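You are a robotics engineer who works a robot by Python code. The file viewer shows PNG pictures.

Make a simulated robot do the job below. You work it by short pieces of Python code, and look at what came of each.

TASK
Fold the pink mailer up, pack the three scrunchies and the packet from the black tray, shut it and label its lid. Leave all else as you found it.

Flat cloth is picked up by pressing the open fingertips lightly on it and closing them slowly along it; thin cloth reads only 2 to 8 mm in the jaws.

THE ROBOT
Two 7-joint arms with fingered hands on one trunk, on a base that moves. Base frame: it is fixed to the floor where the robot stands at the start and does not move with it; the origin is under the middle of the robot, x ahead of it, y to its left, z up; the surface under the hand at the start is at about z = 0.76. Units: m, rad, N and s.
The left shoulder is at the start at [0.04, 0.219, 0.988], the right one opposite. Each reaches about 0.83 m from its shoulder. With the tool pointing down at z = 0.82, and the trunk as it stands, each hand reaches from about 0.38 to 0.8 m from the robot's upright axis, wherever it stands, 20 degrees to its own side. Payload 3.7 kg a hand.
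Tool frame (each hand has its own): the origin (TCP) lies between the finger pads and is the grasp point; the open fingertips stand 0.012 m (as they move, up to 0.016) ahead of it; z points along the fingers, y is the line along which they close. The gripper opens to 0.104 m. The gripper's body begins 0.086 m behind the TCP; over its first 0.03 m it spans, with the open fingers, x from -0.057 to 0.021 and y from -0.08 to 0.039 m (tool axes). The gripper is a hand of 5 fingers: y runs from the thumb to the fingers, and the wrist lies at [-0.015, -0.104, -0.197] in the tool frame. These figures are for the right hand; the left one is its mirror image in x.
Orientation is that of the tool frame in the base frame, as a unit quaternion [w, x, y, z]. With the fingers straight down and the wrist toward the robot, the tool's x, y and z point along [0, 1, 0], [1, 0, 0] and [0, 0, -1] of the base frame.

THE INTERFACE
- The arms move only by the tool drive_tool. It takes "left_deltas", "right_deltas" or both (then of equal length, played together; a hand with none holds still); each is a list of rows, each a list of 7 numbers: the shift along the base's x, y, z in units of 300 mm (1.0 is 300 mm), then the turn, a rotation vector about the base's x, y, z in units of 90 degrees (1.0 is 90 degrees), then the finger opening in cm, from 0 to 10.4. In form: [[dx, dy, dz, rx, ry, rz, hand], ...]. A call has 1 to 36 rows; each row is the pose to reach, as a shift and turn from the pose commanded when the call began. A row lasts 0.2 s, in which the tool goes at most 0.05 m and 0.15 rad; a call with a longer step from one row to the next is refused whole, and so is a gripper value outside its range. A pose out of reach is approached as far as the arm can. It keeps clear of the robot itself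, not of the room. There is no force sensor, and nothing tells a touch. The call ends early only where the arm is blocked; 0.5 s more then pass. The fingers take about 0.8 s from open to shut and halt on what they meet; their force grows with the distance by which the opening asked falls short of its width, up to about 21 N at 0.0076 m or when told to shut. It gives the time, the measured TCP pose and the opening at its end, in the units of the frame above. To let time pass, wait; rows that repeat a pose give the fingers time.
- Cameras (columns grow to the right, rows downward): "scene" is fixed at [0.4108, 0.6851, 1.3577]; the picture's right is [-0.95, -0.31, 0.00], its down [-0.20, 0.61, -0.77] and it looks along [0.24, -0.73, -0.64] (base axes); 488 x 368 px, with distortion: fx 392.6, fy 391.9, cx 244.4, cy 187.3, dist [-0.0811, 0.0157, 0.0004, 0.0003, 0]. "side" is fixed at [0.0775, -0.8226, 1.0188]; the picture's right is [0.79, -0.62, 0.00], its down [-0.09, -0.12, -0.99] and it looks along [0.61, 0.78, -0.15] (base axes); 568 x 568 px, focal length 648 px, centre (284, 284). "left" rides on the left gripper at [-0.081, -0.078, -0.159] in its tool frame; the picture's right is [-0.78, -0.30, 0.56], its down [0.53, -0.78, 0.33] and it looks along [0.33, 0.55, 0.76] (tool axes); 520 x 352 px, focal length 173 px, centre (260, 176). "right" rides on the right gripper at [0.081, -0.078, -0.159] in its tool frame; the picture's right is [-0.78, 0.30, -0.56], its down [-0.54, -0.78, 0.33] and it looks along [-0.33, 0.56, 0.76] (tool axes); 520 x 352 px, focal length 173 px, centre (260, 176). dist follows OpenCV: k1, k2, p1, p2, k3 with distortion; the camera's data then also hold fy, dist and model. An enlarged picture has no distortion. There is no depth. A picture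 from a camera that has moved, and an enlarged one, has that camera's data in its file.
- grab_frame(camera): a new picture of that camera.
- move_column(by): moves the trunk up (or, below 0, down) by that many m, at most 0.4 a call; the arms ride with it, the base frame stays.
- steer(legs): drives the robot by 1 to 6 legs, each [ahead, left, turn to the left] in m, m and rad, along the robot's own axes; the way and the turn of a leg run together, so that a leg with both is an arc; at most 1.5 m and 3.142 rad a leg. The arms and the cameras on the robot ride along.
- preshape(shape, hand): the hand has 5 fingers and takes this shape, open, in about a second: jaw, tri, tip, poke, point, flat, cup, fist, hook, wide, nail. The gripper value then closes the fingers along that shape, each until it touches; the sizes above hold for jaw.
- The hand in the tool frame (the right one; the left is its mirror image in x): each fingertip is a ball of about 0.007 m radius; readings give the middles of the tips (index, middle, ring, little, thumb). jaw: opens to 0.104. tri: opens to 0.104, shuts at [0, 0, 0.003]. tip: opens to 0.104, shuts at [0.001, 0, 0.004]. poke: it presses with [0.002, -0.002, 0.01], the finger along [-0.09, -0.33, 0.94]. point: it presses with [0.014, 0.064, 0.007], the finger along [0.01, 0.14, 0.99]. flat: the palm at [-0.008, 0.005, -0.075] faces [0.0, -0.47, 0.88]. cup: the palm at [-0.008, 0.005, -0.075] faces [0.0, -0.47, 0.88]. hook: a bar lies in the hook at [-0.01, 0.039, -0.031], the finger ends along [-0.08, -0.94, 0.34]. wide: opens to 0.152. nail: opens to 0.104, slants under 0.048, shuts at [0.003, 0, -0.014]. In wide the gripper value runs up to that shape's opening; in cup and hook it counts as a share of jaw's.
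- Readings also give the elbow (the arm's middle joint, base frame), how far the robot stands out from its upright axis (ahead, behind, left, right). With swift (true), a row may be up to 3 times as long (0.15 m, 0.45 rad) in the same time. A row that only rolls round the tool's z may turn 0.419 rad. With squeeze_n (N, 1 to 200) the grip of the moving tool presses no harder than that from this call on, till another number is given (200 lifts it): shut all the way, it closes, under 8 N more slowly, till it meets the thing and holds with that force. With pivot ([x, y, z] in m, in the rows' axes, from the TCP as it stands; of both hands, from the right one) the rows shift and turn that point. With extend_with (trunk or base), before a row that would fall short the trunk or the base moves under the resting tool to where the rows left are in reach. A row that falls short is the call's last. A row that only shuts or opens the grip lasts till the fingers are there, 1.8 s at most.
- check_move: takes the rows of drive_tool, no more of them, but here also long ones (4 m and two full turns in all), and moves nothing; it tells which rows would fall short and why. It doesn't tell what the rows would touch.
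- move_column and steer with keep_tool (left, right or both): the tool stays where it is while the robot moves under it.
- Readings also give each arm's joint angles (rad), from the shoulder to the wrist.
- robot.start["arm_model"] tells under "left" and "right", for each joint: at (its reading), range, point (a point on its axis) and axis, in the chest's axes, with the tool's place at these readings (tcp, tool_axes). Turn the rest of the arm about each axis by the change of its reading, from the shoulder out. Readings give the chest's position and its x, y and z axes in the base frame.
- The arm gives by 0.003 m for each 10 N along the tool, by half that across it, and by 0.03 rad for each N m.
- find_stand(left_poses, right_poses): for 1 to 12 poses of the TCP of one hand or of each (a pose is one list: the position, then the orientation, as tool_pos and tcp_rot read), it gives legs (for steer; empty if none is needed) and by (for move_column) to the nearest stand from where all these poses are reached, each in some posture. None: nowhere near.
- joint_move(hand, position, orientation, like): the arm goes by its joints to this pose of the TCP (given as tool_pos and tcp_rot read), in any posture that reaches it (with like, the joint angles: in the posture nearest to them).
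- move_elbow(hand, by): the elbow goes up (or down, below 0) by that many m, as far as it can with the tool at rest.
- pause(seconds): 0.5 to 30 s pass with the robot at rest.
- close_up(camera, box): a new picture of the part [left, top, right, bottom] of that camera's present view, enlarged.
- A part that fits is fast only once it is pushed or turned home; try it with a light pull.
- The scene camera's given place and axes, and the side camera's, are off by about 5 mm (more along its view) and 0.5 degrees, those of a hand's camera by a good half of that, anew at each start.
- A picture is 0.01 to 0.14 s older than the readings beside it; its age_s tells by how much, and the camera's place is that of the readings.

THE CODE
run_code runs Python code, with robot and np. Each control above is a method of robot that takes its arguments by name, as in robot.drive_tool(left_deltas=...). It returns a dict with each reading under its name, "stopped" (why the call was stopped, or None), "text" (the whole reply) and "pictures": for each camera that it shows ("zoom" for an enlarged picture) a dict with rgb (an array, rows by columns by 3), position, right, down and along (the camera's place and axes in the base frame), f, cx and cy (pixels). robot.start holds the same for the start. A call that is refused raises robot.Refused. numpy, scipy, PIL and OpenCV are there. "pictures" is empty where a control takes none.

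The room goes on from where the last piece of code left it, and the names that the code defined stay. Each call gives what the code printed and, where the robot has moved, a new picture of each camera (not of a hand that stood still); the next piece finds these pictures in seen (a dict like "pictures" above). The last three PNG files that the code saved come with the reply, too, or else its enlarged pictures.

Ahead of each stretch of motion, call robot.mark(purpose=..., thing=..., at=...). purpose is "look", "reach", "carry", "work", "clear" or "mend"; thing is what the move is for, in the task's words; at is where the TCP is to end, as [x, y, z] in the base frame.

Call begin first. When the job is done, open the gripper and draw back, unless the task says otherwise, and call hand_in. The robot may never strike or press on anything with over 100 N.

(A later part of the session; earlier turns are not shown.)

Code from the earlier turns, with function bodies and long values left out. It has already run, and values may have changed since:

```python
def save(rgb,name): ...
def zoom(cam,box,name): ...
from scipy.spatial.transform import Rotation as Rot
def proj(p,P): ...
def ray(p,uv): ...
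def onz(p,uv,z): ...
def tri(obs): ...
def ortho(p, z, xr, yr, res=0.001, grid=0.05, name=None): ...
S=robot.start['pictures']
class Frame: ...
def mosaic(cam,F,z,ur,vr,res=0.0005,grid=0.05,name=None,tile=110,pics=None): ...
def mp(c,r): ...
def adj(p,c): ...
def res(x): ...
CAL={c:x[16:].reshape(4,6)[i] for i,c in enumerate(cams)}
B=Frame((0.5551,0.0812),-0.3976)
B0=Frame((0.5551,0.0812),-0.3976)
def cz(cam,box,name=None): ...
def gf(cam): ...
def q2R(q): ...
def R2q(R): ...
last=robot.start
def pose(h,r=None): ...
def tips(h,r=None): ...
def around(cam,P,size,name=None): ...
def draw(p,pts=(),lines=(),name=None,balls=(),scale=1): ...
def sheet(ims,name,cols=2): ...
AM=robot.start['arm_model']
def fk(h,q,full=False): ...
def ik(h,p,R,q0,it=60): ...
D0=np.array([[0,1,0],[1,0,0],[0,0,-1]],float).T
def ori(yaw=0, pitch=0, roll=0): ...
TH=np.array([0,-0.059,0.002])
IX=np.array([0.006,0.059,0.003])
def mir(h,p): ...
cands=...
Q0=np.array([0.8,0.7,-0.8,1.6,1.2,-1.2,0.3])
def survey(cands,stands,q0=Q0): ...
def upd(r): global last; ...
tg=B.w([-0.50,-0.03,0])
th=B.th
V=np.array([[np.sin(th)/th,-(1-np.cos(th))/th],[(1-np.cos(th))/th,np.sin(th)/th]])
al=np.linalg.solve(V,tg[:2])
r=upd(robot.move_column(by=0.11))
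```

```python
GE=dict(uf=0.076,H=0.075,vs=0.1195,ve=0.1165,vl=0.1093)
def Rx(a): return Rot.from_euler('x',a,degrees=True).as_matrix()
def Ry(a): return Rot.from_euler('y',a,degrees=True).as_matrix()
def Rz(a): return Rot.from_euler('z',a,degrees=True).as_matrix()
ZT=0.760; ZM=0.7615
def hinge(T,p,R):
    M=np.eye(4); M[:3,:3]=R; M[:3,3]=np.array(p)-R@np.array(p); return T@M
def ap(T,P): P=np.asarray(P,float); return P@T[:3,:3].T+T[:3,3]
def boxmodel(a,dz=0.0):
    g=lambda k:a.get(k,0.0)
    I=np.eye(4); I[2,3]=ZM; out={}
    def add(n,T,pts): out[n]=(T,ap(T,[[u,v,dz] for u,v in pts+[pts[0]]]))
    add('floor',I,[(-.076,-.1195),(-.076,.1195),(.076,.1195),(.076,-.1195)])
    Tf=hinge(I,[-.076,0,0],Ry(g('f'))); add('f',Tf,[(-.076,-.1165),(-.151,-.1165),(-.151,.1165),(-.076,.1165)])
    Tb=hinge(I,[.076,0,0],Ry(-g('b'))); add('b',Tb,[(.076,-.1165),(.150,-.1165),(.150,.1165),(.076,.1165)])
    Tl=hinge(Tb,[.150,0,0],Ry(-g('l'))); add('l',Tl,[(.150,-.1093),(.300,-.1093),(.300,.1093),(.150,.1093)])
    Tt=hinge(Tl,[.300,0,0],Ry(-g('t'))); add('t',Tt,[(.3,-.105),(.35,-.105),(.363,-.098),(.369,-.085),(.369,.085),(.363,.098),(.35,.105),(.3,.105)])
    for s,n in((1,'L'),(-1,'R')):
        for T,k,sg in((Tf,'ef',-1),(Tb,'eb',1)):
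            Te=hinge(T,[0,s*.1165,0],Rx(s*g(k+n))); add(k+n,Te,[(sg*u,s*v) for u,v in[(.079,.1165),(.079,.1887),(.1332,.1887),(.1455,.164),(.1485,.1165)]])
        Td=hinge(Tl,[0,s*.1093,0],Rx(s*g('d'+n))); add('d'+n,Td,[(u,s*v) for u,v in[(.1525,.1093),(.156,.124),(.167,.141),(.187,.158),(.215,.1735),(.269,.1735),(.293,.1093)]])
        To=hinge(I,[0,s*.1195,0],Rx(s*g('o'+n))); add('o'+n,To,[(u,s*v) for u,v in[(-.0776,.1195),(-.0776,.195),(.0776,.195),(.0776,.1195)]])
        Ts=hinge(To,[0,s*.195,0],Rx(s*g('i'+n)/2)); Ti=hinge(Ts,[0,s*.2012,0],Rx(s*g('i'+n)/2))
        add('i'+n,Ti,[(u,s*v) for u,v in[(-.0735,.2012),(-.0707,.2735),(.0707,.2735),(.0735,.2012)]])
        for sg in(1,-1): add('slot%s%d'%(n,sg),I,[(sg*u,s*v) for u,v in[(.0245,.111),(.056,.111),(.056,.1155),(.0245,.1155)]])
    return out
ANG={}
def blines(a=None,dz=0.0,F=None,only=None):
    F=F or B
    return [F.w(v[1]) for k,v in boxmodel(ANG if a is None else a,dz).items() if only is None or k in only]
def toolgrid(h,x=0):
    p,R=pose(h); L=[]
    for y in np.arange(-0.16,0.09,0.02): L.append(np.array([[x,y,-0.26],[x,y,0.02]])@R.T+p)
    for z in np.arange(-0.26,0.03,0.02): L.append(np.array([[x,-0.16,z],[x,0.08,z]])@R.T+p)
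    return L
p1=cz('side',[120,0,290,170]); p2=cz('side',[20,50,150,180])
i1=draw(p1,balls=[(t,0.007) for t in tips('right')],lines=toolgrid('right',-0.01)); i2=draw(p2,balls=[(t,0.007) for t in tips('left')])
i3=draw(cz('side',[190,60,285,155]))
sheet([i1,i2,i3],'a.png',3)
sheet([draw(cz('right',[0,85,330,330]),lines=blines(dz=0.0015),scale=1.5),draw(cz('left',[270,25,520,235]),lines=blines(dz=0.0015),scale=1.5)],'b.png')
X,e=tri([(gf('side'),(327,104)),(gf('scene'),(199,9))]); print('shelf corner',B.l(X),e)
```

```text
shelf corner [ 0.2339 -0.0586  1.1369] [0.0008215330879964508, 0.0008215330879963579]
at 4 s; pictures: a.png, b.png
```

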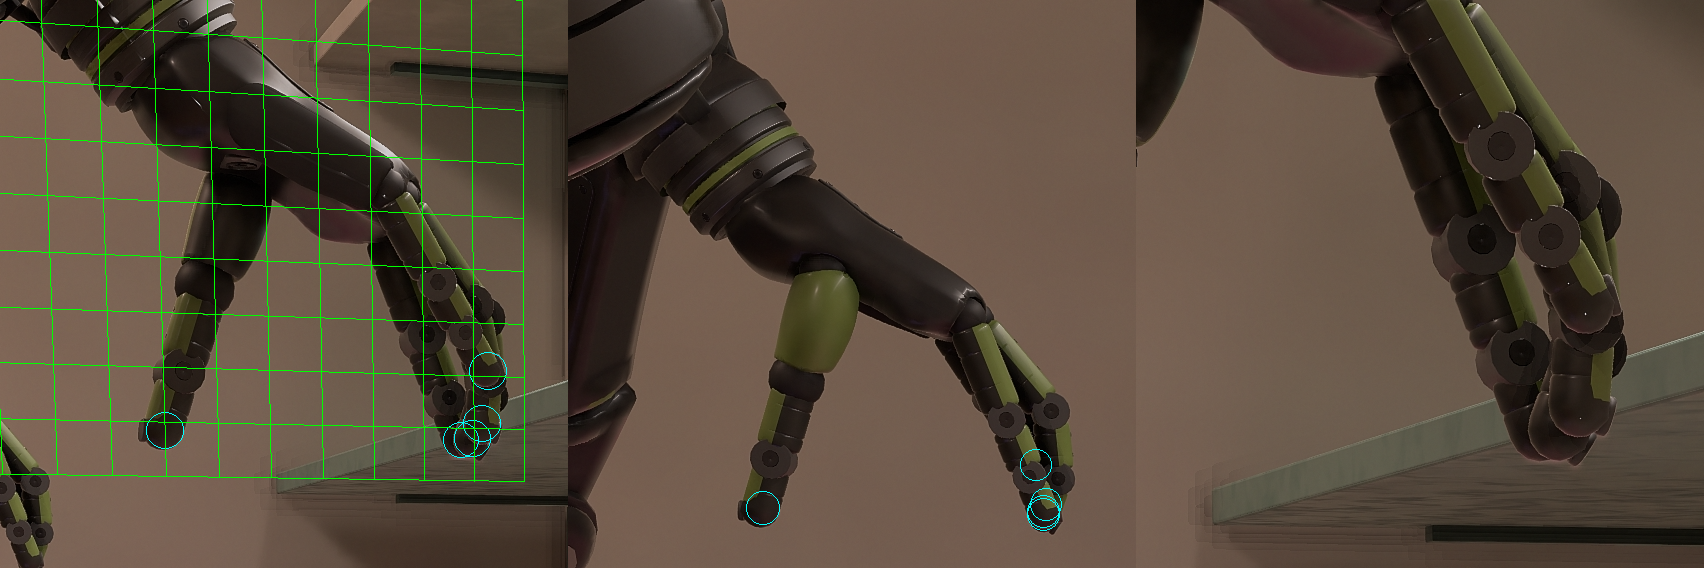

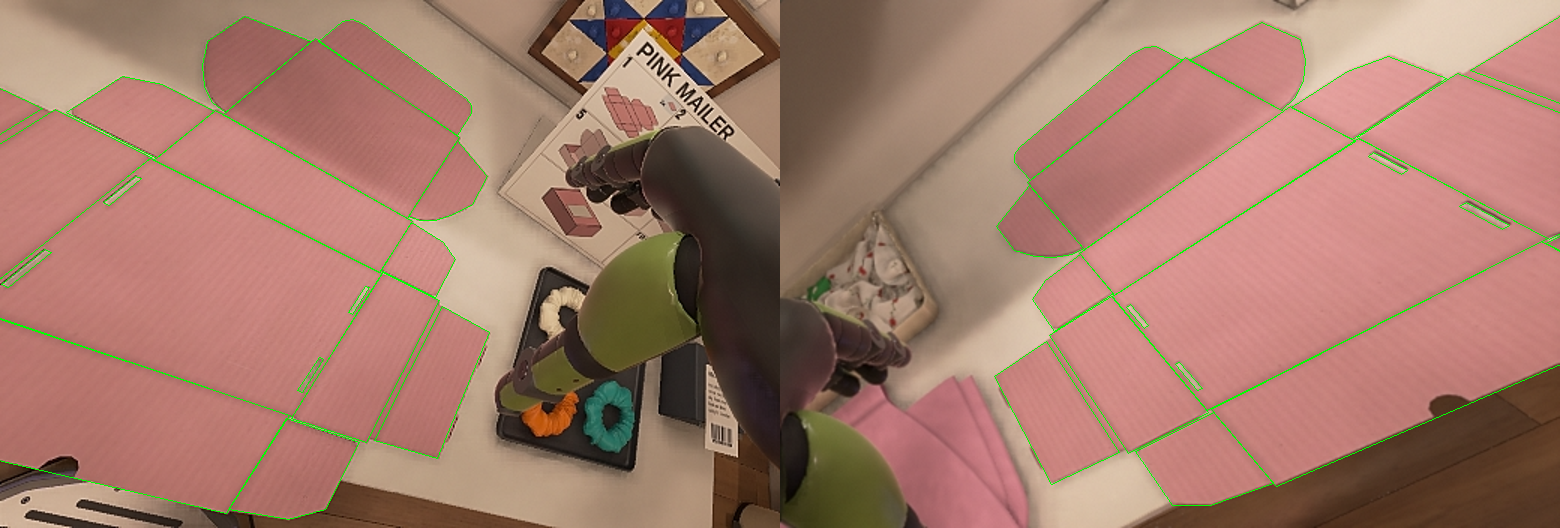

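```python
from scipy.interpolate import PchipInterpolator
from scipy.spatial.transform import Slerp, RotationSpline
cmd={h:list(pose(h))+[10.4] for h in('left','right')}
def K(P,R,off=(0,0,0),g=None,step=0.04,F=None):
    F=F or B
    Rw=F.R@R; return dict(p=F.w(P)-Rw@np.asarray(off,float),R=Rw,g=g,step=step)
def Kw(p,R,g=None,step=0.04): return dict(p=np.array(p,float),R=np.array(R),g=g,step=step)
def path(h,keys,start=None,rot=0.135,ease=True):
    p0,R0,g0=start or cmd[h]
    P=[np.array(p0)];RR=[R0];G=[g0];T=[0.]
    for k in keys:
        g=G[-1] if k['g'] is None else k['g']
        d=max(np.linalg.norm(k['p']-P[-1])/k['step'],np.linalg.norm(Rot.from_matrix(k['R']@RR[-1].T).as_rotvec())/rot,abs(g-G[-1])/k.get('gs',2.5),1e-3)
        P.append(k['p']);RR.append(k['R']);G.append(g);T.append(T[-1]+d)
    T=np.array(T); P=np.array(P)
    fp=PchipInterpolator(T,P) if len(T)>2 else (lambda t:P[0]+np.outer(t/T[-1],P[1]-P[0]))
    sl=Slerp(T,Rot.from_matrix(np.array(RR)))
    n=max(1,int(np.ceil(T[-1]-1e-6)))
    while True:
        s=np.arange(1,n+1)/n
        if ease and n>=4:
            w=np.ones(n); w[0]=w[-1]=0.55; s=np.cumsum(w)/w.sum()
        t=np.clip(s*T[-1],0,T[-1]); pp=fp(t); rr=sl(t).as_matrix(); gg=np.interp(t,T,G)
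        dp=np.linalg.norm(np.diff(np.r_[[p0],pp],axis=0),axis=1)
        ra=np.r_[[R0],rr]; dr=[np.linalg.norm(Rot.from_matrix(ra[i+1]@ra[i].T).as_rotvec()) for i in range(n)]
        if dp.max()<0.049 and max(dr)<0.147: break
        n+=1
    return [[pp[i],rr[i],float(gg[i])] for i in range(n)]
def torows(h,tr,base=None):
    p0,R0,_=base or cmd[h]; out=[]
    for p,R,g in tr:
        out.append([float(a) for a in np.r_[(p-p0)/0.3,Rot.from_matrix(R@R0.T).as_rotvec()/(np.pi/2),g]])
    return out
def pad(L,R):
    n=max(len(L or []),len(R or []))
    f=lambda t:None if not t else list(t)+[t[-1]]*(n-len(t))
    return f(L),f(R),n
def chk(L=None,R=None):
    L,R,n=pad(L,R); idx=np.unique(np.round(np.linspace(0,n-1,min(n,36))).astype(int)); kw={}
    if L: kw['left_deltas']=torows('left',[L[i] for i in idx])
    if R: kw['right_deltas']=torows('right',[R[i] for i in idx])
    r=robot.check_move(**kw); print(n,'rows;',r['text']); return r
def report():
    for h in('left','right'):
        p,R=pose(h); e=Rot.from_matrix(R@cmd[h][1].T).as_rotvec()
        print(h,'tcp',B.l(p),'err mm',np.round(1000*(p-cmd[h][0])@B.R,1),'rot',np.round(e@B.R,3),'w',last[h+'_width'],'q',np.round(last[h+'_joint angles'],2),'elb',np.round(B.l(last[h+'_elbow']),2))
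STD=('t:','left_','right_','trunk','robot x','stands','chest')
def extra(r):
    for l in r['text'].split('\n'):
        if not l.startswith(STD): print('  >>',l)
def go(L=None,R=None,quiet=False,**kw):
    L,R,n=pad(L,R); i=0
    while i<n:
        j=min(n,i+36); a=dict(kw)
        if L: a['left_deltas']=torows('left',L[i:j])
        if R: a['right_deltas']=torows('right',R[i:j])
        r=upd(robot.drive_tool(**a)); extra(r)
        if r.get('stopped'):
            for h,t in(('left',L),('right',R)):
                if t: cmd[h]=list(pose(h))+[t[j-1][2]]
            report(); return False
        if L: cmd['left']=list(L[j-1])
        if R: cmd['right']=list(R[j-1])
        i=j
    if not quiet: report()
    return True
def mark(purpose,thing,tr):
    p=tr[-1][0] if isinstance(tr,list) else tr
    robot.mark(purpose=purpose,thing=thing,at=[round(float(a),4) for a in p])
def chest(): return np.array(last['chest position']),np.array(last['chest axes']).T
def simik(h,tr,q=None,every=3):
    c,Rc=chest(); q=np.array(last[h+'_joint angles']) if q is None else q
    for i,(p,R,g) in enumerate(tr):
        q,e,er=ik(h,Rc.T@(p-c),Rc.T@R,q,40); PP=fk(h,q,True)[2]@Rc.T+c
        if i%every==0 or i==len(tr)-1 or e>0.002: print(i,np.round(q,2),'err %.3f %.2f'%(e,er),'elb',np.round(B.l(PP[3]),2),'wr',np.round(B.l(PP[5]),2))
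    return q
c,Rc=chest()
kpre=K([-0.13,-0.085,0.89],ori(25,38))
qpre,e,er=ik('right',Rc.T@(kpre['p']-c),Rc.T@kpre['R'],np.array([0.5,0.7,-0.8,2.1,0.2,-1.2,0.6]),150); print(qpre,e,er)
q0=np.array(last['right_joint angles'])
for s in np.linspace(0,1,9):
    p,R,PP,_=fk('right',q0+(qpre-q0)*s,True); print(np.round(B.l(Rc@p+c),2),np.round(B.l(Rc@PP[3]+c),2),np.round(B.l(Rc@PP[5]+c),2))
def fw_key(th,pitch,v=-0.07,yaw=25,r=None,step=0.015,extra=0):
    el=np.degrees(np.arctan(np.tan(np.radians(90-pitch+13))/np.cos(np.radians(yaw))))
    gam=np.radians(max(0,el-th)); r=r or np.interp(th,[0,60],[0.064,0.058])
    d=0.0015+0.0075/np.cos(gam)+(0.075-r)*np.tan(gam)+extra
    t=np.radians(th); P=[-0.076-r*np.cos(t)-d*np.sin(t),v,ZM+r*np.sin(t)-d*np.cos(t)]
    return K(P,ori(yaw,pitch),TH,step=step)
keys=[fw_key(t,np.interp(t,[0,105],[55,38])) for t in range(0,106,15)]
for k in keys: print(B.l(k['p']+k['R']@TH))
tr=path('right',keys,start=[kpre['p'],kpre['R'],10.4]); _=simik('right',tr,qpre)
```

```text
[ 0.176   0.6719 -0.8009  2.5133 -0.2109 -1.1233  0.7787] 0.045901751283364454 0.10446986978840929
[ 0.04 -0.17  1.09] [-0.19 -0.4   1.14] [-0.06 -0.18  1.29]
[ 0.01 -0.05  1.05] [-0.19 -0.41  1.09] [-0.06 -0.18  1.22]
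[-0.05  0.03  1.05] [-0.19 -0.41  1.04] [-0.07 -0.17  1.16]
[-0.09  0.06  1.1 ] [-0.21 -0.41  0.99] [-0.1  -0.17  1.1 ]
[-0.08  0.04  1.13] [-0.24 -0.42  0.95] [-0.13 -0.17  1.06]
[-0.05 -0.    1.12] [-0.27 -0.42  0.91] [-0.16 -0.17  1.02]
[-0.03 -0.05  1.05] [-0.31 -0.42  0.88] [-0.2  -0.17  0.99]
[-0.05 -0.08  0.95] [-0.35 -0.43  0.86] [-0.25 -0.18  0.97]
[-0.11 -0.1   0.85] [-0.4  -0.43  0.85] [-0.29 -0.18  0.96]
[-0.14   -0.07    0.7347]
[-0.1418 -0.07    0.7575]
[-0.1371 -0.07    0.7777]
[-0.1271 -0.07    0.7946]
[-0.1128 -0.07    0.8072]
[-0.0997 -0.07    0.8152]
[-0.085  -0.07    0.8195]
[-0.0697 -0.07    0.8199]
0 [ 0.11  0.67 -0.82  2.51 -0.31 -1.02  0.81] err 0.019 0.04 elb [-0.42 -0.43  0.84] wr [-0.3  -0.18  0.95]
3 [-0.11  0.58 -0.78  2.29 -0.72 -0.62  1.01] err 0.000 0.00 elb [-0.48 -0.41  0.82] wr [-0.3  -0.17  0.86]
6 [-0.26  0.42 -0.64  2.15 -1.08 -0.34  1.23] err 0.000 0.00 elb [-0.52 -0.36  0.81] wr [-0.3  -0.16  0.82]
9 [-0.13  0.51 -0.75  2.25 -0.86 -0.53  1.09] err 0.000 0.00 elb [-0.48 -0.39  0.81] wr [-0.3  -0.16  0.86]
12 [ 0.14  0.56 -0.84  2.32 -0.47 -0.8   0.9 ] err 0.000 0.00 elb [-0.41 -0.4   0.82] wr [-0.27 -0.16  0.91]
15 [ 0.38  0.54 -0.85  2.25 -0.17 -0.95  0.8 ] err 0.000 0.00 elb [-0.34 -0.39  0.84] wr [-0.22 -0.15  0.95]
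16 [ 0.41  0.53 -0.86  2.22 -0.13 -0.96  0.79] err 0.000 0.00 elb [-0.34 -0.39  0.84] wr [-0.21 -0.15  0.95]
at 4 s; pictures: none, as the robot has not moved
```

```python
kpre=K([-0.095,-0.095,0.85],ori(33,50))
qpre,e,er=ik('right',Rc.T@(kpre['p']-c),Rc.T@kpre['R'],np.array([0.2,0.8,-0.9,2.3,-0.3,-0.9,0.7]),150); print(qpre,e,er)
for s in np.linspace(0,1,9):
    p,R,PP,_=fk('right',q0+(qpre-q0)*s,True); print(np.round(B.l(Rc@p+c),2),np.round(B.l(Rc@PP[3]+c),2),np.round(B.l(Rc@PP[5]+c),2))
assert e<0.002
mark('reach','front wall of the pink mailer',kpre['p'])
r=upd(robot.joint_move(hand='right',position=[float(a) for a in kpre['p']],orientation=[float(a) for a in R2q(kpre['R'])],like=[float(a) for a in qpre])); extra(r)
cmd['right']=[kpre['p'],kpre['R'],10.4]
report(); print(last['chest position'])
```

```text
[ 0.0012  0.789  -0.6809  2.3381 -0.4821 -0.4504  1.0532] 8.340512858536993e-06 1.5343116221748024e-05
[ 0.04 -0.17  1.09] [-0.19 -0.4   1.14] [-0.06 -0.18  1.29]
[ 0.02 -0.08  1.03] [-0.19 -0.41  1.08] [-0.05 -0.19  1.22]
[-0.03 -0.01  1.01] [-0.2  -0.42  1.03] [-0.06 -0.19  1.15]
[-0.05  0.02  1.02] [-0.23 -0.43  0.98] [-0.08 -0.2   1.08]
[-0.06  0.02  1.03] [-0.26 -0.43  0.94] [-0.1  -0.2   1.03]
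[-0.05 -0.    1.02] [-0.3  -0.44  0.9 ] [-0.14 -0.21  0.98]
[-0.05 -0.04  0.98] [-0.35 -0.45  0.88] [-0.18 -0.21  0.94]
[-0.06 -0.07  0.92] [-0.39 -0.45  0.87] [-0.22 -0.22  0.91]
[-0.09 -0.1   0.85] [-0.44 -0.46  0.86] [-0.27 -0.23  0.9 ]
left tcp [-0.111   0.2655  1.0525] err mm [ 0.5 -0.8  0.3] rot [0. 0. 0.] w 0.1036 q [ 1.16  1.1  -0.41  2.24  1.32 -1.93  0.84] elb [-0.32  0.47  1.05]
right tcp [-0.0942 -0.0946  0.8511] err mm [0.8 0.4 1.1] rot [ 0.    -0.001  0.003] w 0.1037 q [-0.    0.78 -0.68  2.33 -0.48 -0.44  1.04] elb [-0.45 -0.46  0.86]
[0.0832, 0.253, 1.0973]
at 9 s; pictures: scene, right, side
```

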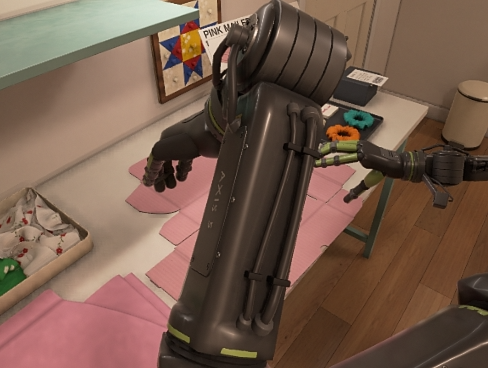

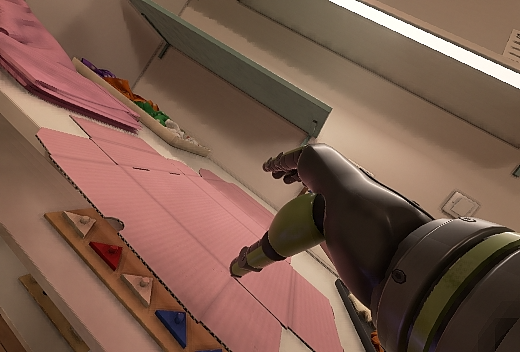

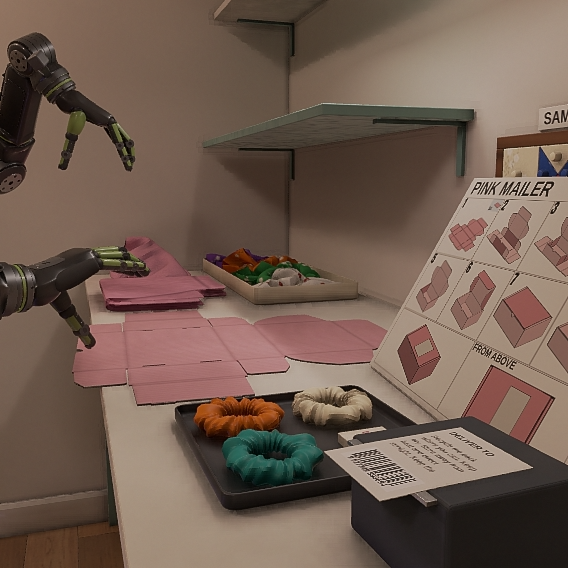

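```python
pr1=cz('right',[0,130,330,352]); ps1=cz('scene',[170,150,400,330])
sheet([draw(pr1,lines=blines(dz=0.0015),scale=1.6),draw(ps1,scale=1.6)],'a.png')
p=gf('right')
for uv in[(78,225),(107,256),(140,290)]:
    o,d=ray(p,uv); ol=B.l(o); dl=d@B.R
    print(ol,dl,[np.round(ol+dl*(u-ol[0])/dl[0],2) for u in(-0.125,0.0,0.48)])
```

```text
[-0.2795 -0.1173  0.892 ] [ 0.5114  0.5985 -0.6166] [array([-0.12,  0.06,  0.71]), array([0.  , 0.21, 0.55]), array([ 0.48,  0.77, -0.02])]
[-0.2795 -0.1173  0.892 ] [ 0.5725  0.46   -0.6787] [array([-0.12,  0.01,  0.71]), array([0.  , 0.11, 0.56]), array([ 0.48,  0.49, -0.01])]
[-0.2795 -0.1173  0.892 ] [ 0.6271  0.2793 -0.7271] [array([-0.12, -0.05,  0.71]), array([0.  , 0.01, 0.57]), array([0.48, 0.22, 0.01])]
at 9 s; pictures: a.png
```

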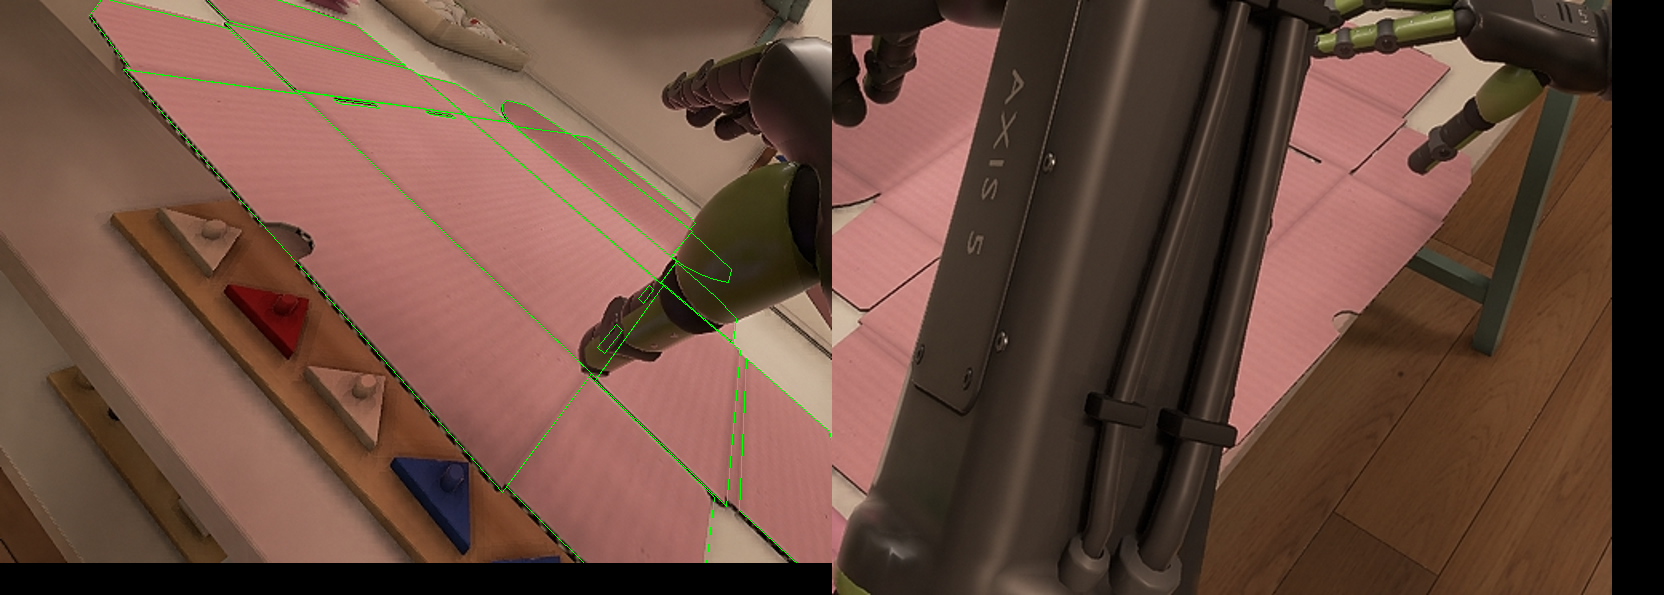

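```python
def plane(p,a,b):
    o,d1=ray(p,a);_,d2=ray(p,b); n=np.cross(d1,d2); return o,n/np.linalg.norm(n)
def line2(pl1,pl2,vs):
    out=[]
    for v in vs:
        A=np.array([pl1[1]@B.R,pl2[1]@B.R,[0,1,0]]); b=np.array([(pl1[1]@B.R)@B.l(pl1[0]),(pl2[1]@B.R)@B.l(pl2[0]),v]); out.append(np.linalg.solve(A,b))
    return np.array(out)
sc=adj(S['scene'],CAL['scene'])
Bm=Frame((0.556,0.081),np.radians(-22.6))
mp2=lambda c,r: proj(S['scene'],Bm.w([0.4-r*0.0005,0.35-c*0.0005,0.76]))
print(line2(plane(sc,mp2(90,1131),mp2(700,1105)),plane(pr1,np.array([0,237])/1.6,np.array([240,560])/1.6),[0.2,0,-0.1]))
for c_,r_ in[(40,1074),(310,1064),(1390,1012)]: print('edge',B.l(onz(sc,mp2(c_,r_),0.76)))
```

```text
[[-0.1032  0.2     0.5786]
 [-0.0883  0.      0.5618]
 [-0.0808 -0.1     0.5534]]
edge [-0.1379  0.3245  0.76  ]
edge [-0.1322  0.1901  0.76  ]
edge [-0.1034 -0.3497  0.76  ]
at 9 s; pictures: none, as the robot has not moved
```

```python
HR=ori(-70,0); HP=np.array([-0.004,0.046,0.0])
L=path('left',[K([-0.03,0.10,0.87],ori(-62,0),g=8.5),K(HP+[0,0,0.80],HR,g=8),K(HP+[0,0,0.781],HR,step=0.012)])
def fwk(t,**k): return fw_key(t,np.interp(t,[0,105],[55,38]),v=-0.075,yaw=33,**k)
k0=fwk(0,extra=0.004)
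R=path('right',[K([-0.172,-0.094,0.775],ori(33,54),TH,step=0.025),K([-0.168,-0.090,0.742],ori(33,55),TH,step=0.02),k0])
print(B.l(k0['p']+k0['R']@TH))
r=chk(L,R)
```

```text
[-0.14  -0.075  0.729]
13 rows; every row is in reach
left fingertips at the last pose, as now bent (base frame): [[0.559, 0.067, 0.78], [0.576, 0.065, 0.779], [0.593, 0.063, 0.783], [0.608, 0.066, 0.802], [0.571, 0.183, 0.78]]
right fingertips at the last pose, as now bent (base frame): [[0.463, 0.084, 0.824], [0.467, 0.068, 0.825], [0.467, 0.05, 0.827], [0.453, 0.033, 0.836], [0.397, 0.066, 0.729]]
at 9 s; pictures: scene, side
```

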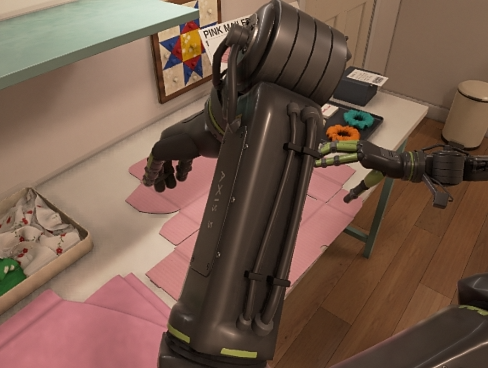

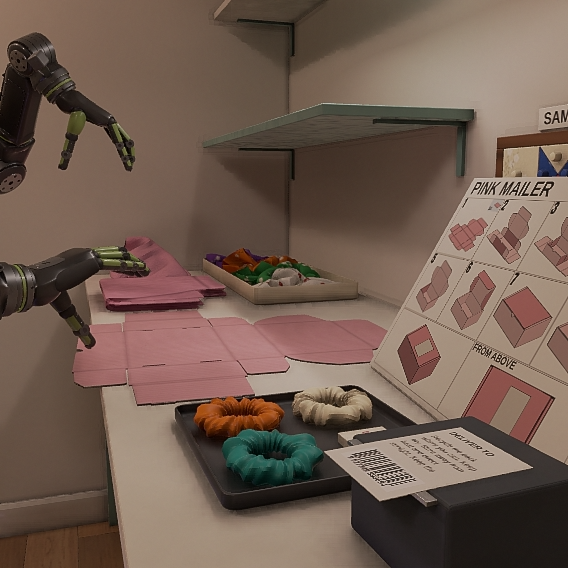

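```python
L=path('left',[K([-0.03,0.10,0.87],ori(-62,0),g=8.5),K(HP+[0,0,0.795],HR,g=8),K(HP+[0,0,0.7715],HR,step=0.008)])
mark('reach','pink mailer: hold its floor, thumb under the front wall',R)
go(L,R)
print(last['left_fingertips']); print(B.l(tips('left'))); print(B.l(tips('right')))
```

```text
>> left joints allow a turn about the tool's z of: [2.443, -1.92]
  >> right joints allow a turn about the tool's z of: [0.698, -2.094]
left tcp [-0.0032  0.044   0.7743] err mm [ 0.8 -2.   2.8] rot [-0.007 -0.005  0.001] w 0.0768 q [ 0.87  0.55 -0.94  1.6   1.25 -1.17 -0.46] elb [-0.24  0.34  0.93]
right tcp [-0.112  -0.0575  0.7773] err mm [ 1.  -0.1 -1.2] rot [ 0.001 -0.002 -0.001] w 0.1042 q [-0.31  0.38 -0.49  2.08 -0.75 -0.03  0.92] elb [-0.53 -0.35  0.81]
[[-0.0061, 0.0468, 0.0038], [0.011, 0.0451, 0.0035], [0.0271, 0.0487, -0.0005], [0.0431, 0.0485, -0.0151], [-0.0002, -0.0482, 0.0032]]
[[ 0.0071 -0.0021  0.7709]
 [ 0.0226  0.0054  0.7712]
 [ 0.039   0.0075  0.7752]
 [ 0.0538  0.0133  0.7899]
 [-0.0199  0.0892  0.7707]]
[[-0.0849 -0.0332  0.8232]
 [-0.0747 -0.0473  0.8233]
 [-0.0688 -0.0632  0.8257]
 [-0.0737 -0.0838  0.8351]
 [-0.1386 -0.0751  0.7276]]
at 12 s; pictures: scene, right, left, side
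```

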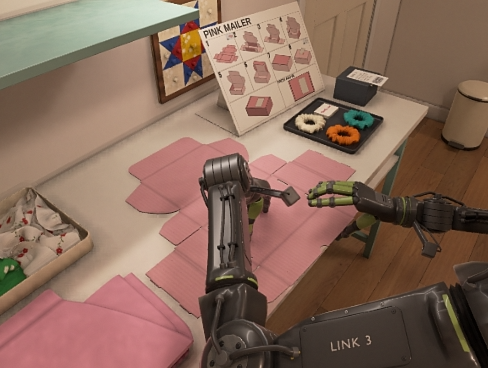

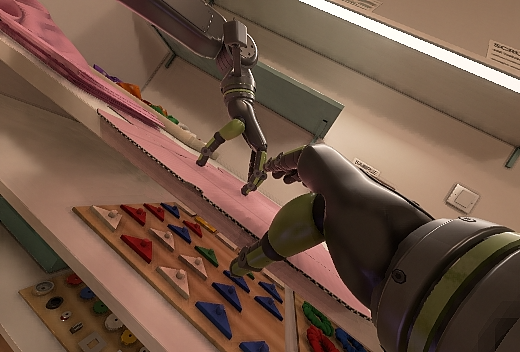

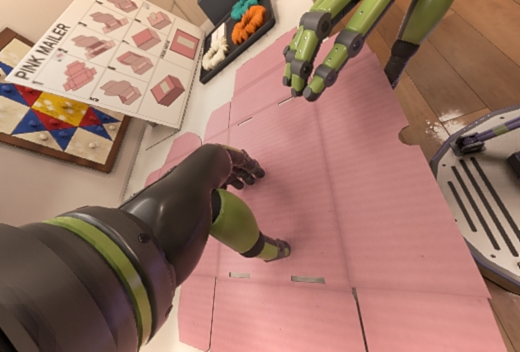

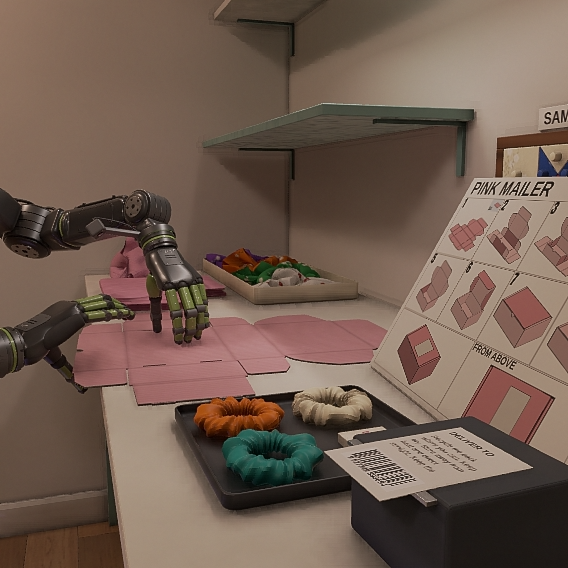

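```python
R=path('right',[fwk(t) for t in range(0,106,15)]+[fwk(110)])
rr=robot.check_move(right_deltas=torows('right',R)); print(len(R),rr['text'].split('\n')[0])
mark('work','fold the front wall of the pink mailer up',R)
go(None,R)
print(B.l(tips('right')))
ANG['f']=110
def view(items,name='a.png',cols=2,scale=1.4,a=None,only=None):
    ims=[]
    for cam,P,s in items:
        p=around(cam,B.w(P),s); PICS[len(ims)]=p
        ims.append(draw(p,lines=blines(a,only=only),scale=scale))
    sheet(ims,name,cols)
PICS={}
view([('side',[-0.05,0,0.8],170),('left',[-0.07,0,0.8],330)])
```

```text
10 every row is in reach
  >> right joints allow a turn about the tool's z of: [1.222, -0.873]
left tcp [-0.0027  0.0423  0.7751] err mm [ 1.3 -3.7  3.6] rot [-0.011 -0.004 -0.001] w 0.0769 q [ 0.87  0.55 -0.94  1.6   1.25 -1.17 -0.46] elb [-0.24  0.34  0.93]
right tcp [-0.026  -0.0499  0.8572] err mm [0.6 0.5 0.2] rot [ 0.005  0.001 -0.   ] w 0.1018 q [ 0.48  0.64 -0.89  2.18  0.04 -0.78  0.76] elb [-0.33 -0.43  0.87]
[[ 0.011  -0.0192  0.8906]
 [ 0.0212 -0.0333  0.8904]
 [ 0.0278 -0.0487  0.8937]
 [ 0.0259 -0.0675  0.9071]
 [-0.0647 -0.0753  0.8191]]
at 15 s; pictures: scene, right, side, a.png
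```

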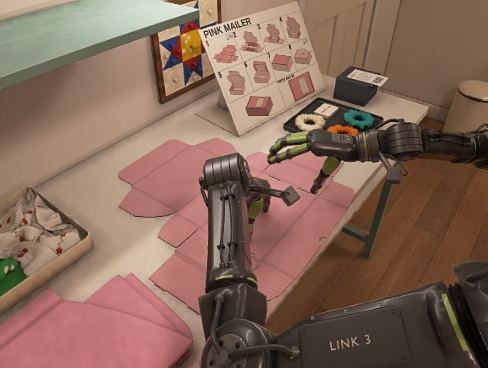

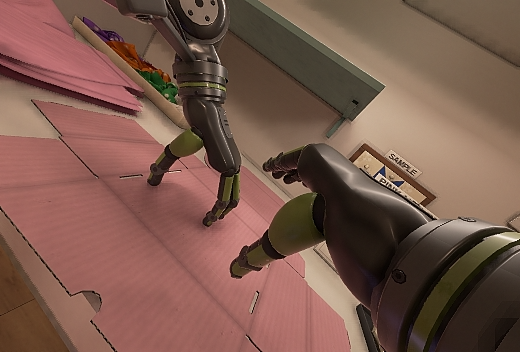

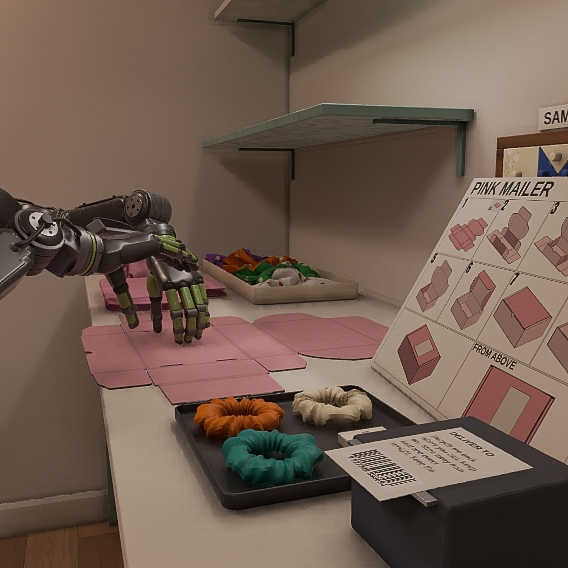

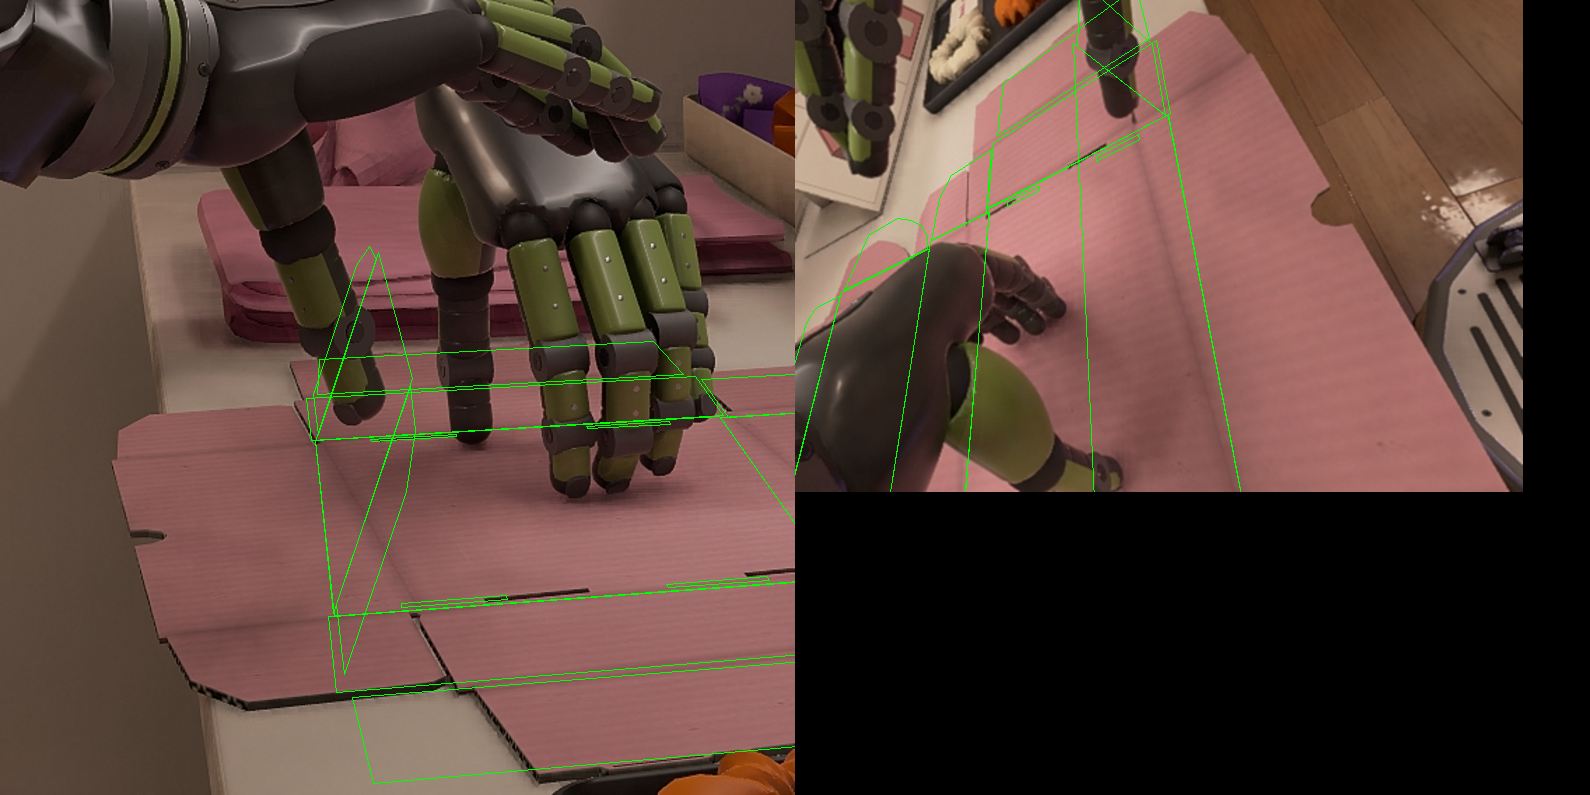

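```python
ANG={}
def mos(cam,name,z=0.763,ur=(-0.2,0.4),vr=(-0.35,0.35),res=0.0007,tile=140,F=None):
    F=F or B
    pics=mosaic(cam,F,z,ur,vr,res=0.002,tile=tile)
    pics=[adj(p,CAL[cam]) for p in pics]
    mosaic(cam,F,z,ur,vr,res=res,name=name,pics=pics); return pics
_=mos('scene','a.png'); _=mos('side','b.png')
p=around('side',tips('left')[1]+[0,0,0.0],95); i1=draw(p,scale=1.5)
p=around('right',tips('left')[0]+[0,0,0.01],87); i2=draw(p,scale=1.5)
sheet([i1,i2],'c.png')
```

```text
at 15 s; pictures: a.png, b.png, c.png
```

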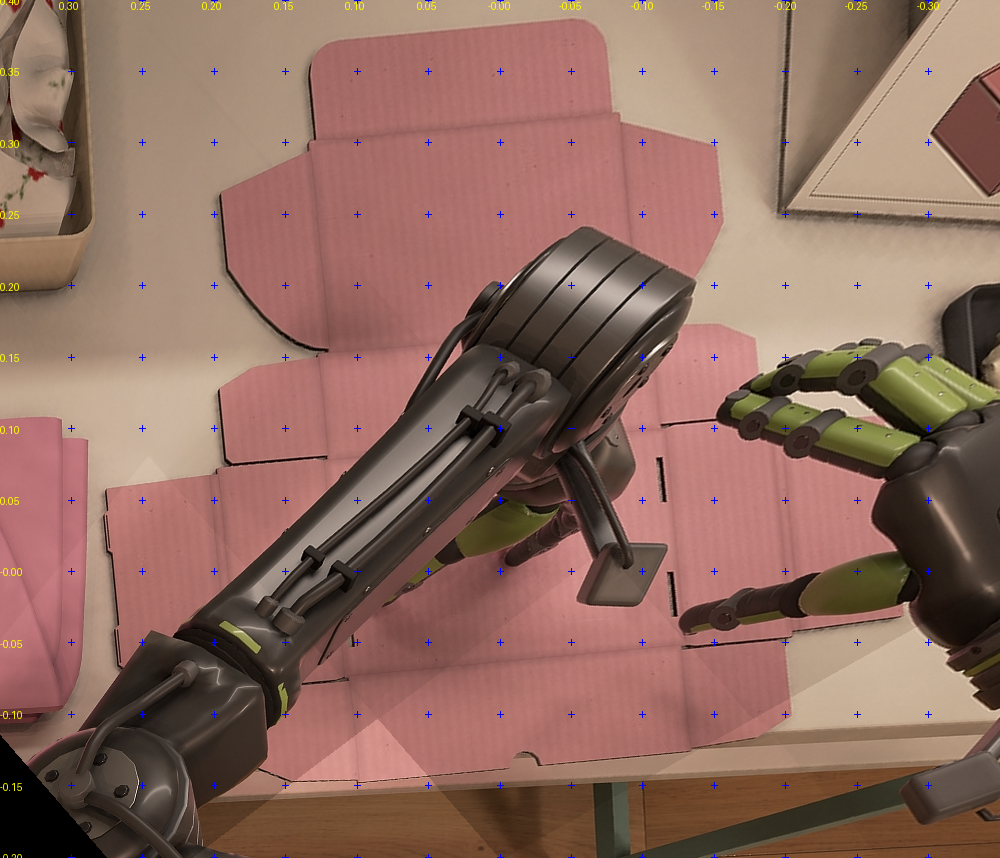

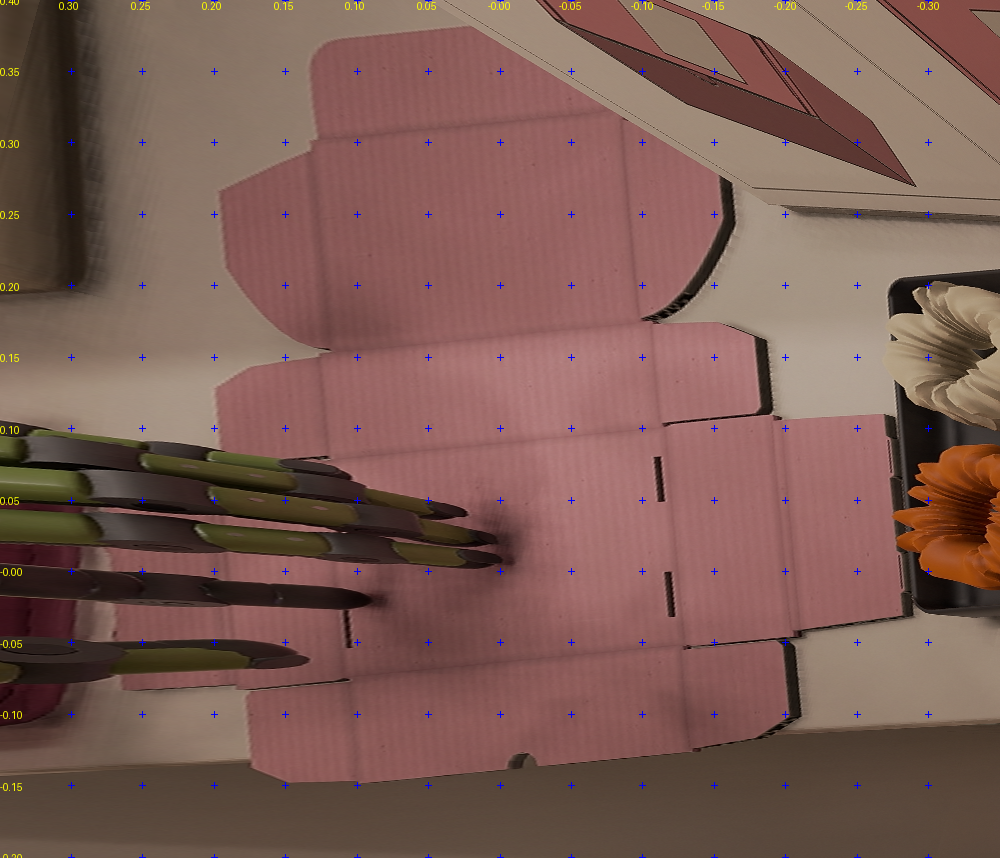

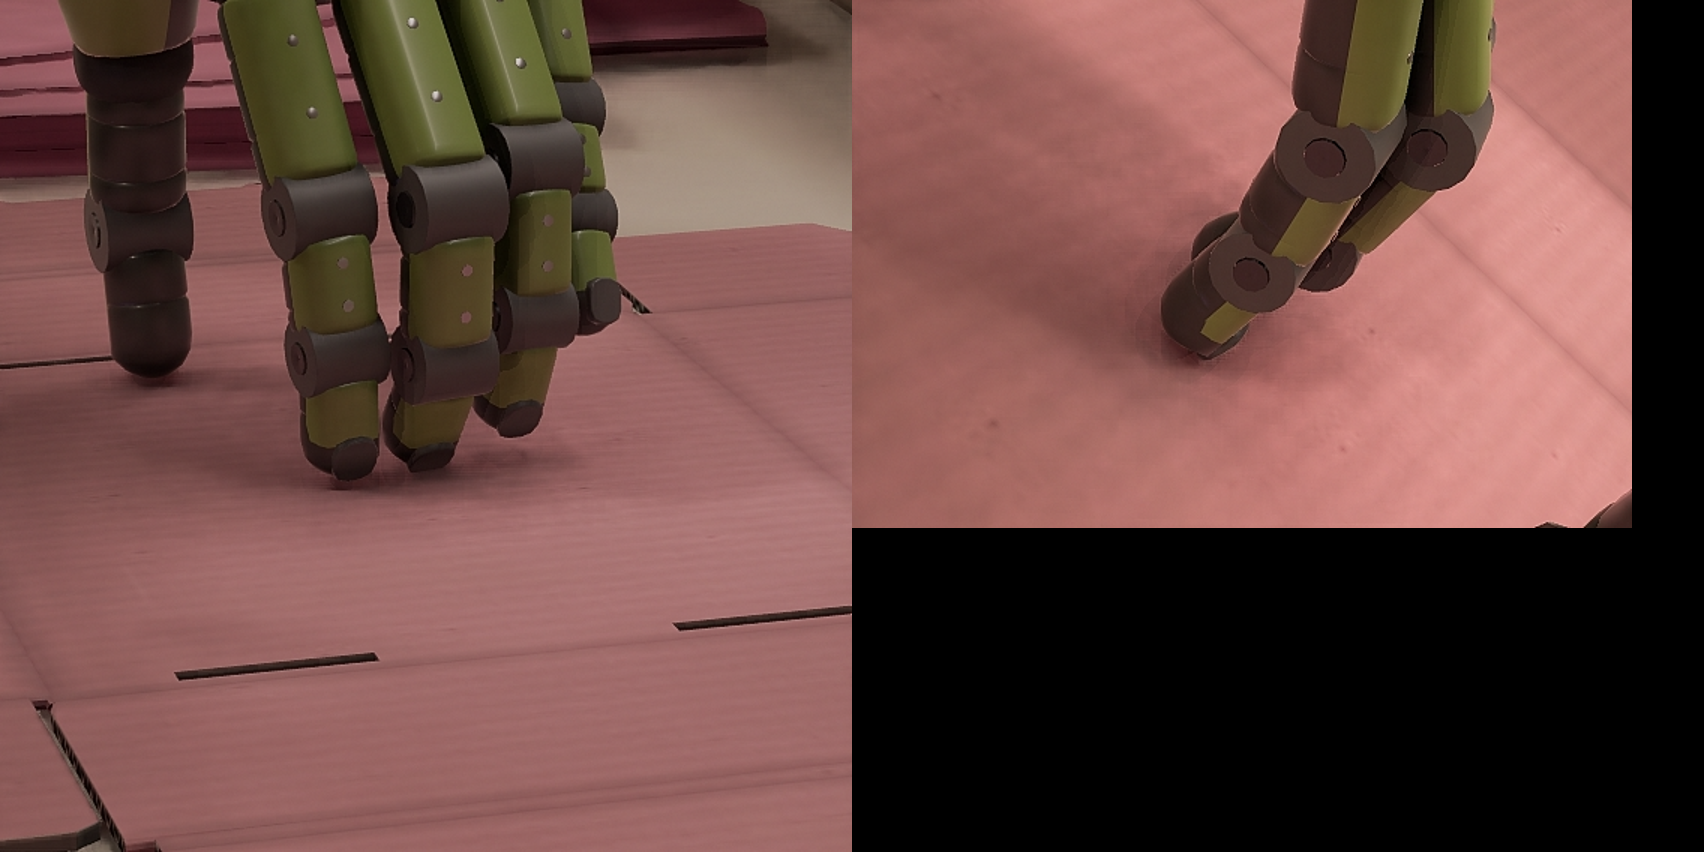

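```python
def sub(F,u,v,deg): return Frame(F.w([u,v,0])[:2],F.th+np.radians(deg))
B=sub(B0,0.0123,-0.002,5.15)
B1=sub(B0,-0.012,0.0,0.0)
HP=np.array([-0.004,0.036,0.0]); HR=ori(-73,-1.5)
L=path('left',[Kw(cmd['left'][0]+[0,0,0.011],cmd['left'][1],g=8.4,step=0.012),K(HP+[0,0,0.783],HR,g=10.4,step=0.01),K(HP+[0,0,0.7675],HR,step=0.007)])
R=path('right',[K([-0.13,-0.07,0.815],ori(33,46),TH,F=B0,step=0.035),K([-0.19,-0.07,0.785],ori(33,54),TH,F=B0,step=0.03)])
mark('mend','hold the pink mailer more firmly',L)
go(L,R)
print(last['left_fingertips']); print(B.l(tips('left')))
```

```text
>> left joints allow a turn about the tool's z of: [1.745, -1.92]
  >> right joints allow a turn about the tool's z of: [0.524, -3.142]
left tcp [-0.0043  0.0347  0.7746] err mm [-0.3 -1.3  7.1] rot [-0.021 -0.008  0.001] w 0.1028 q [ 0.89  0.49 -0.95  1.55  1.21 -1.17 -0.4 ] elb [-0.21  0.35  0.93]
right tcp [-0.1797 -0.0322  0.8336] err mm [-1.4  1.9 -0.3] rot [ 0.002 -0.002  0.003] w 0.1018 q [-0.34  0.54 -0.65  2.37 -0.83 -0.31  1.  ] elb [-0.58 -0.35  0.83]
[[-0.0055, 0.0595, 0.0033], [0.0109, 0.0595, 0.0034], [0.0267, 0.0592, 0.0005], [0.043, 0.0563, -0.0186], [0.001, -0.0594, 0.0007]]
[[ 0.0079 -0.0237  0.7711]
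 [ 0.0236 -0.0189  0.771 ]
 [ 0.0386 -0.014   0.7739]
 [ 0.0533 -0.0066  0.7931]
 [-0.0208  0.0918  0.7741]]
at 17 s; pictures: scene, right, left, side
```

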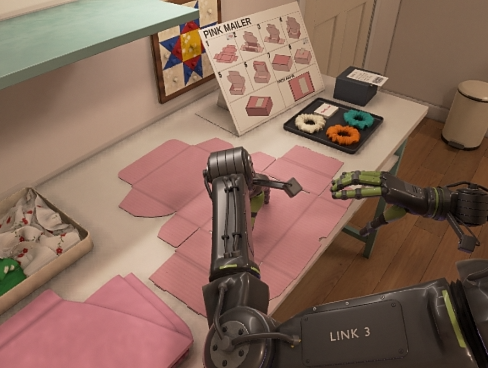

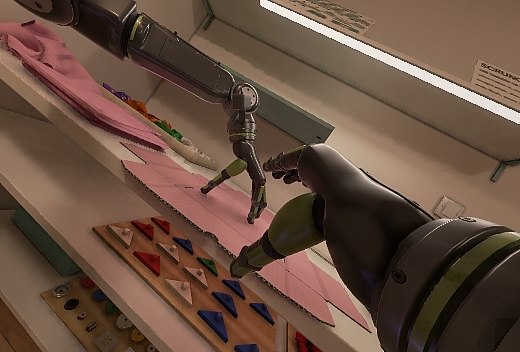

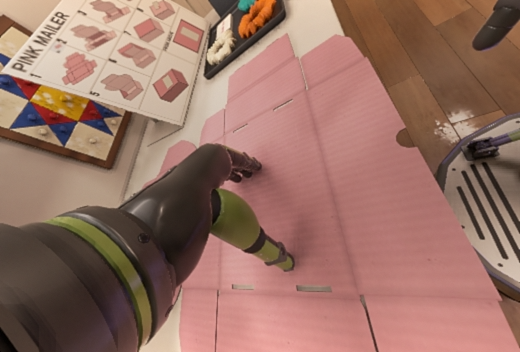

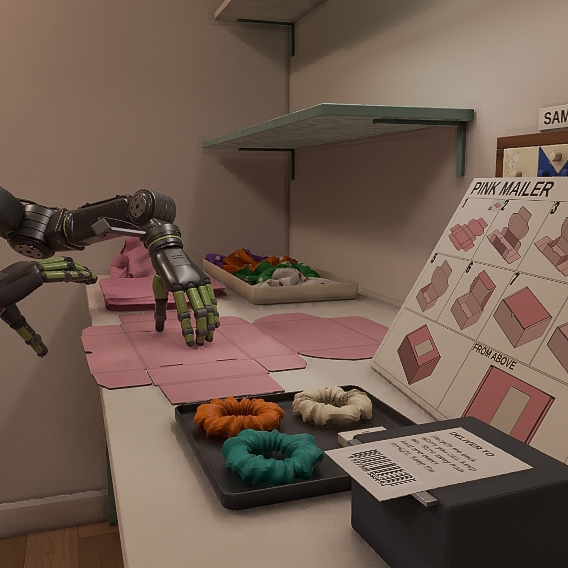

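```python
HR=ori(-73,1.0)
L=path('left',[K(HP+[0,0,0.767],HR,step=0.004)])+path('left',[K(HP+[0,0,0.767],HR,F=B1,step=0.006)],start=[K(HP+[0,0,0.767],HR)['p'],B.R@HR,10.4])
mark('mend','draw the pink mailer back square to the table edge',L)
go(L,None)
B=B1
print(last['left_fingertips']); print(B.l(tips('left')))
_=mos('scene','a.png')
```

```text
>> left joints allow a turn about the tool's z of: [2.443, -1.92]
left tcp [-0.0232  0.0383  0.7729] err mm [ 1.5 -2.1  5.9] rot [-0.011 -0.006  0.003] w 0.0971 q [ 0.85  0.54 -0.94  1.62  1.26 -1.16 -0.48] elb [-0.23  0.37  0.92]
right tcp [-0.1795 -0.0318  0.8325] err mm [-1.1  2.3 -1.4] rot [-0.001  0.     0.001] w 0.1018 q [-0.34  0.55 -0.65  2.37 -0.83 -0.31  0.99] elb [-0.58 -0.35  0.83]
[[-0.0055, 0.0595, 0.0033], [0.0107, 0.0616, 0.0031], [0.0267, 0.0592, 0.0005], [0.043, 0.0563, -0.0186], [0.001, -0.0594, 0.0007]]
[[ 0.01   -0.0245  0.7714]
 [ 0.0261 -0.0217  0.7717]
 [ 0.0407 -0.0147  0.7743]
 [ 0.0552 -0.0065  0.7933]
 [-0.0188  0.091   0.7704]]
at 22 s; pictures: scene, left, side, a.png
```

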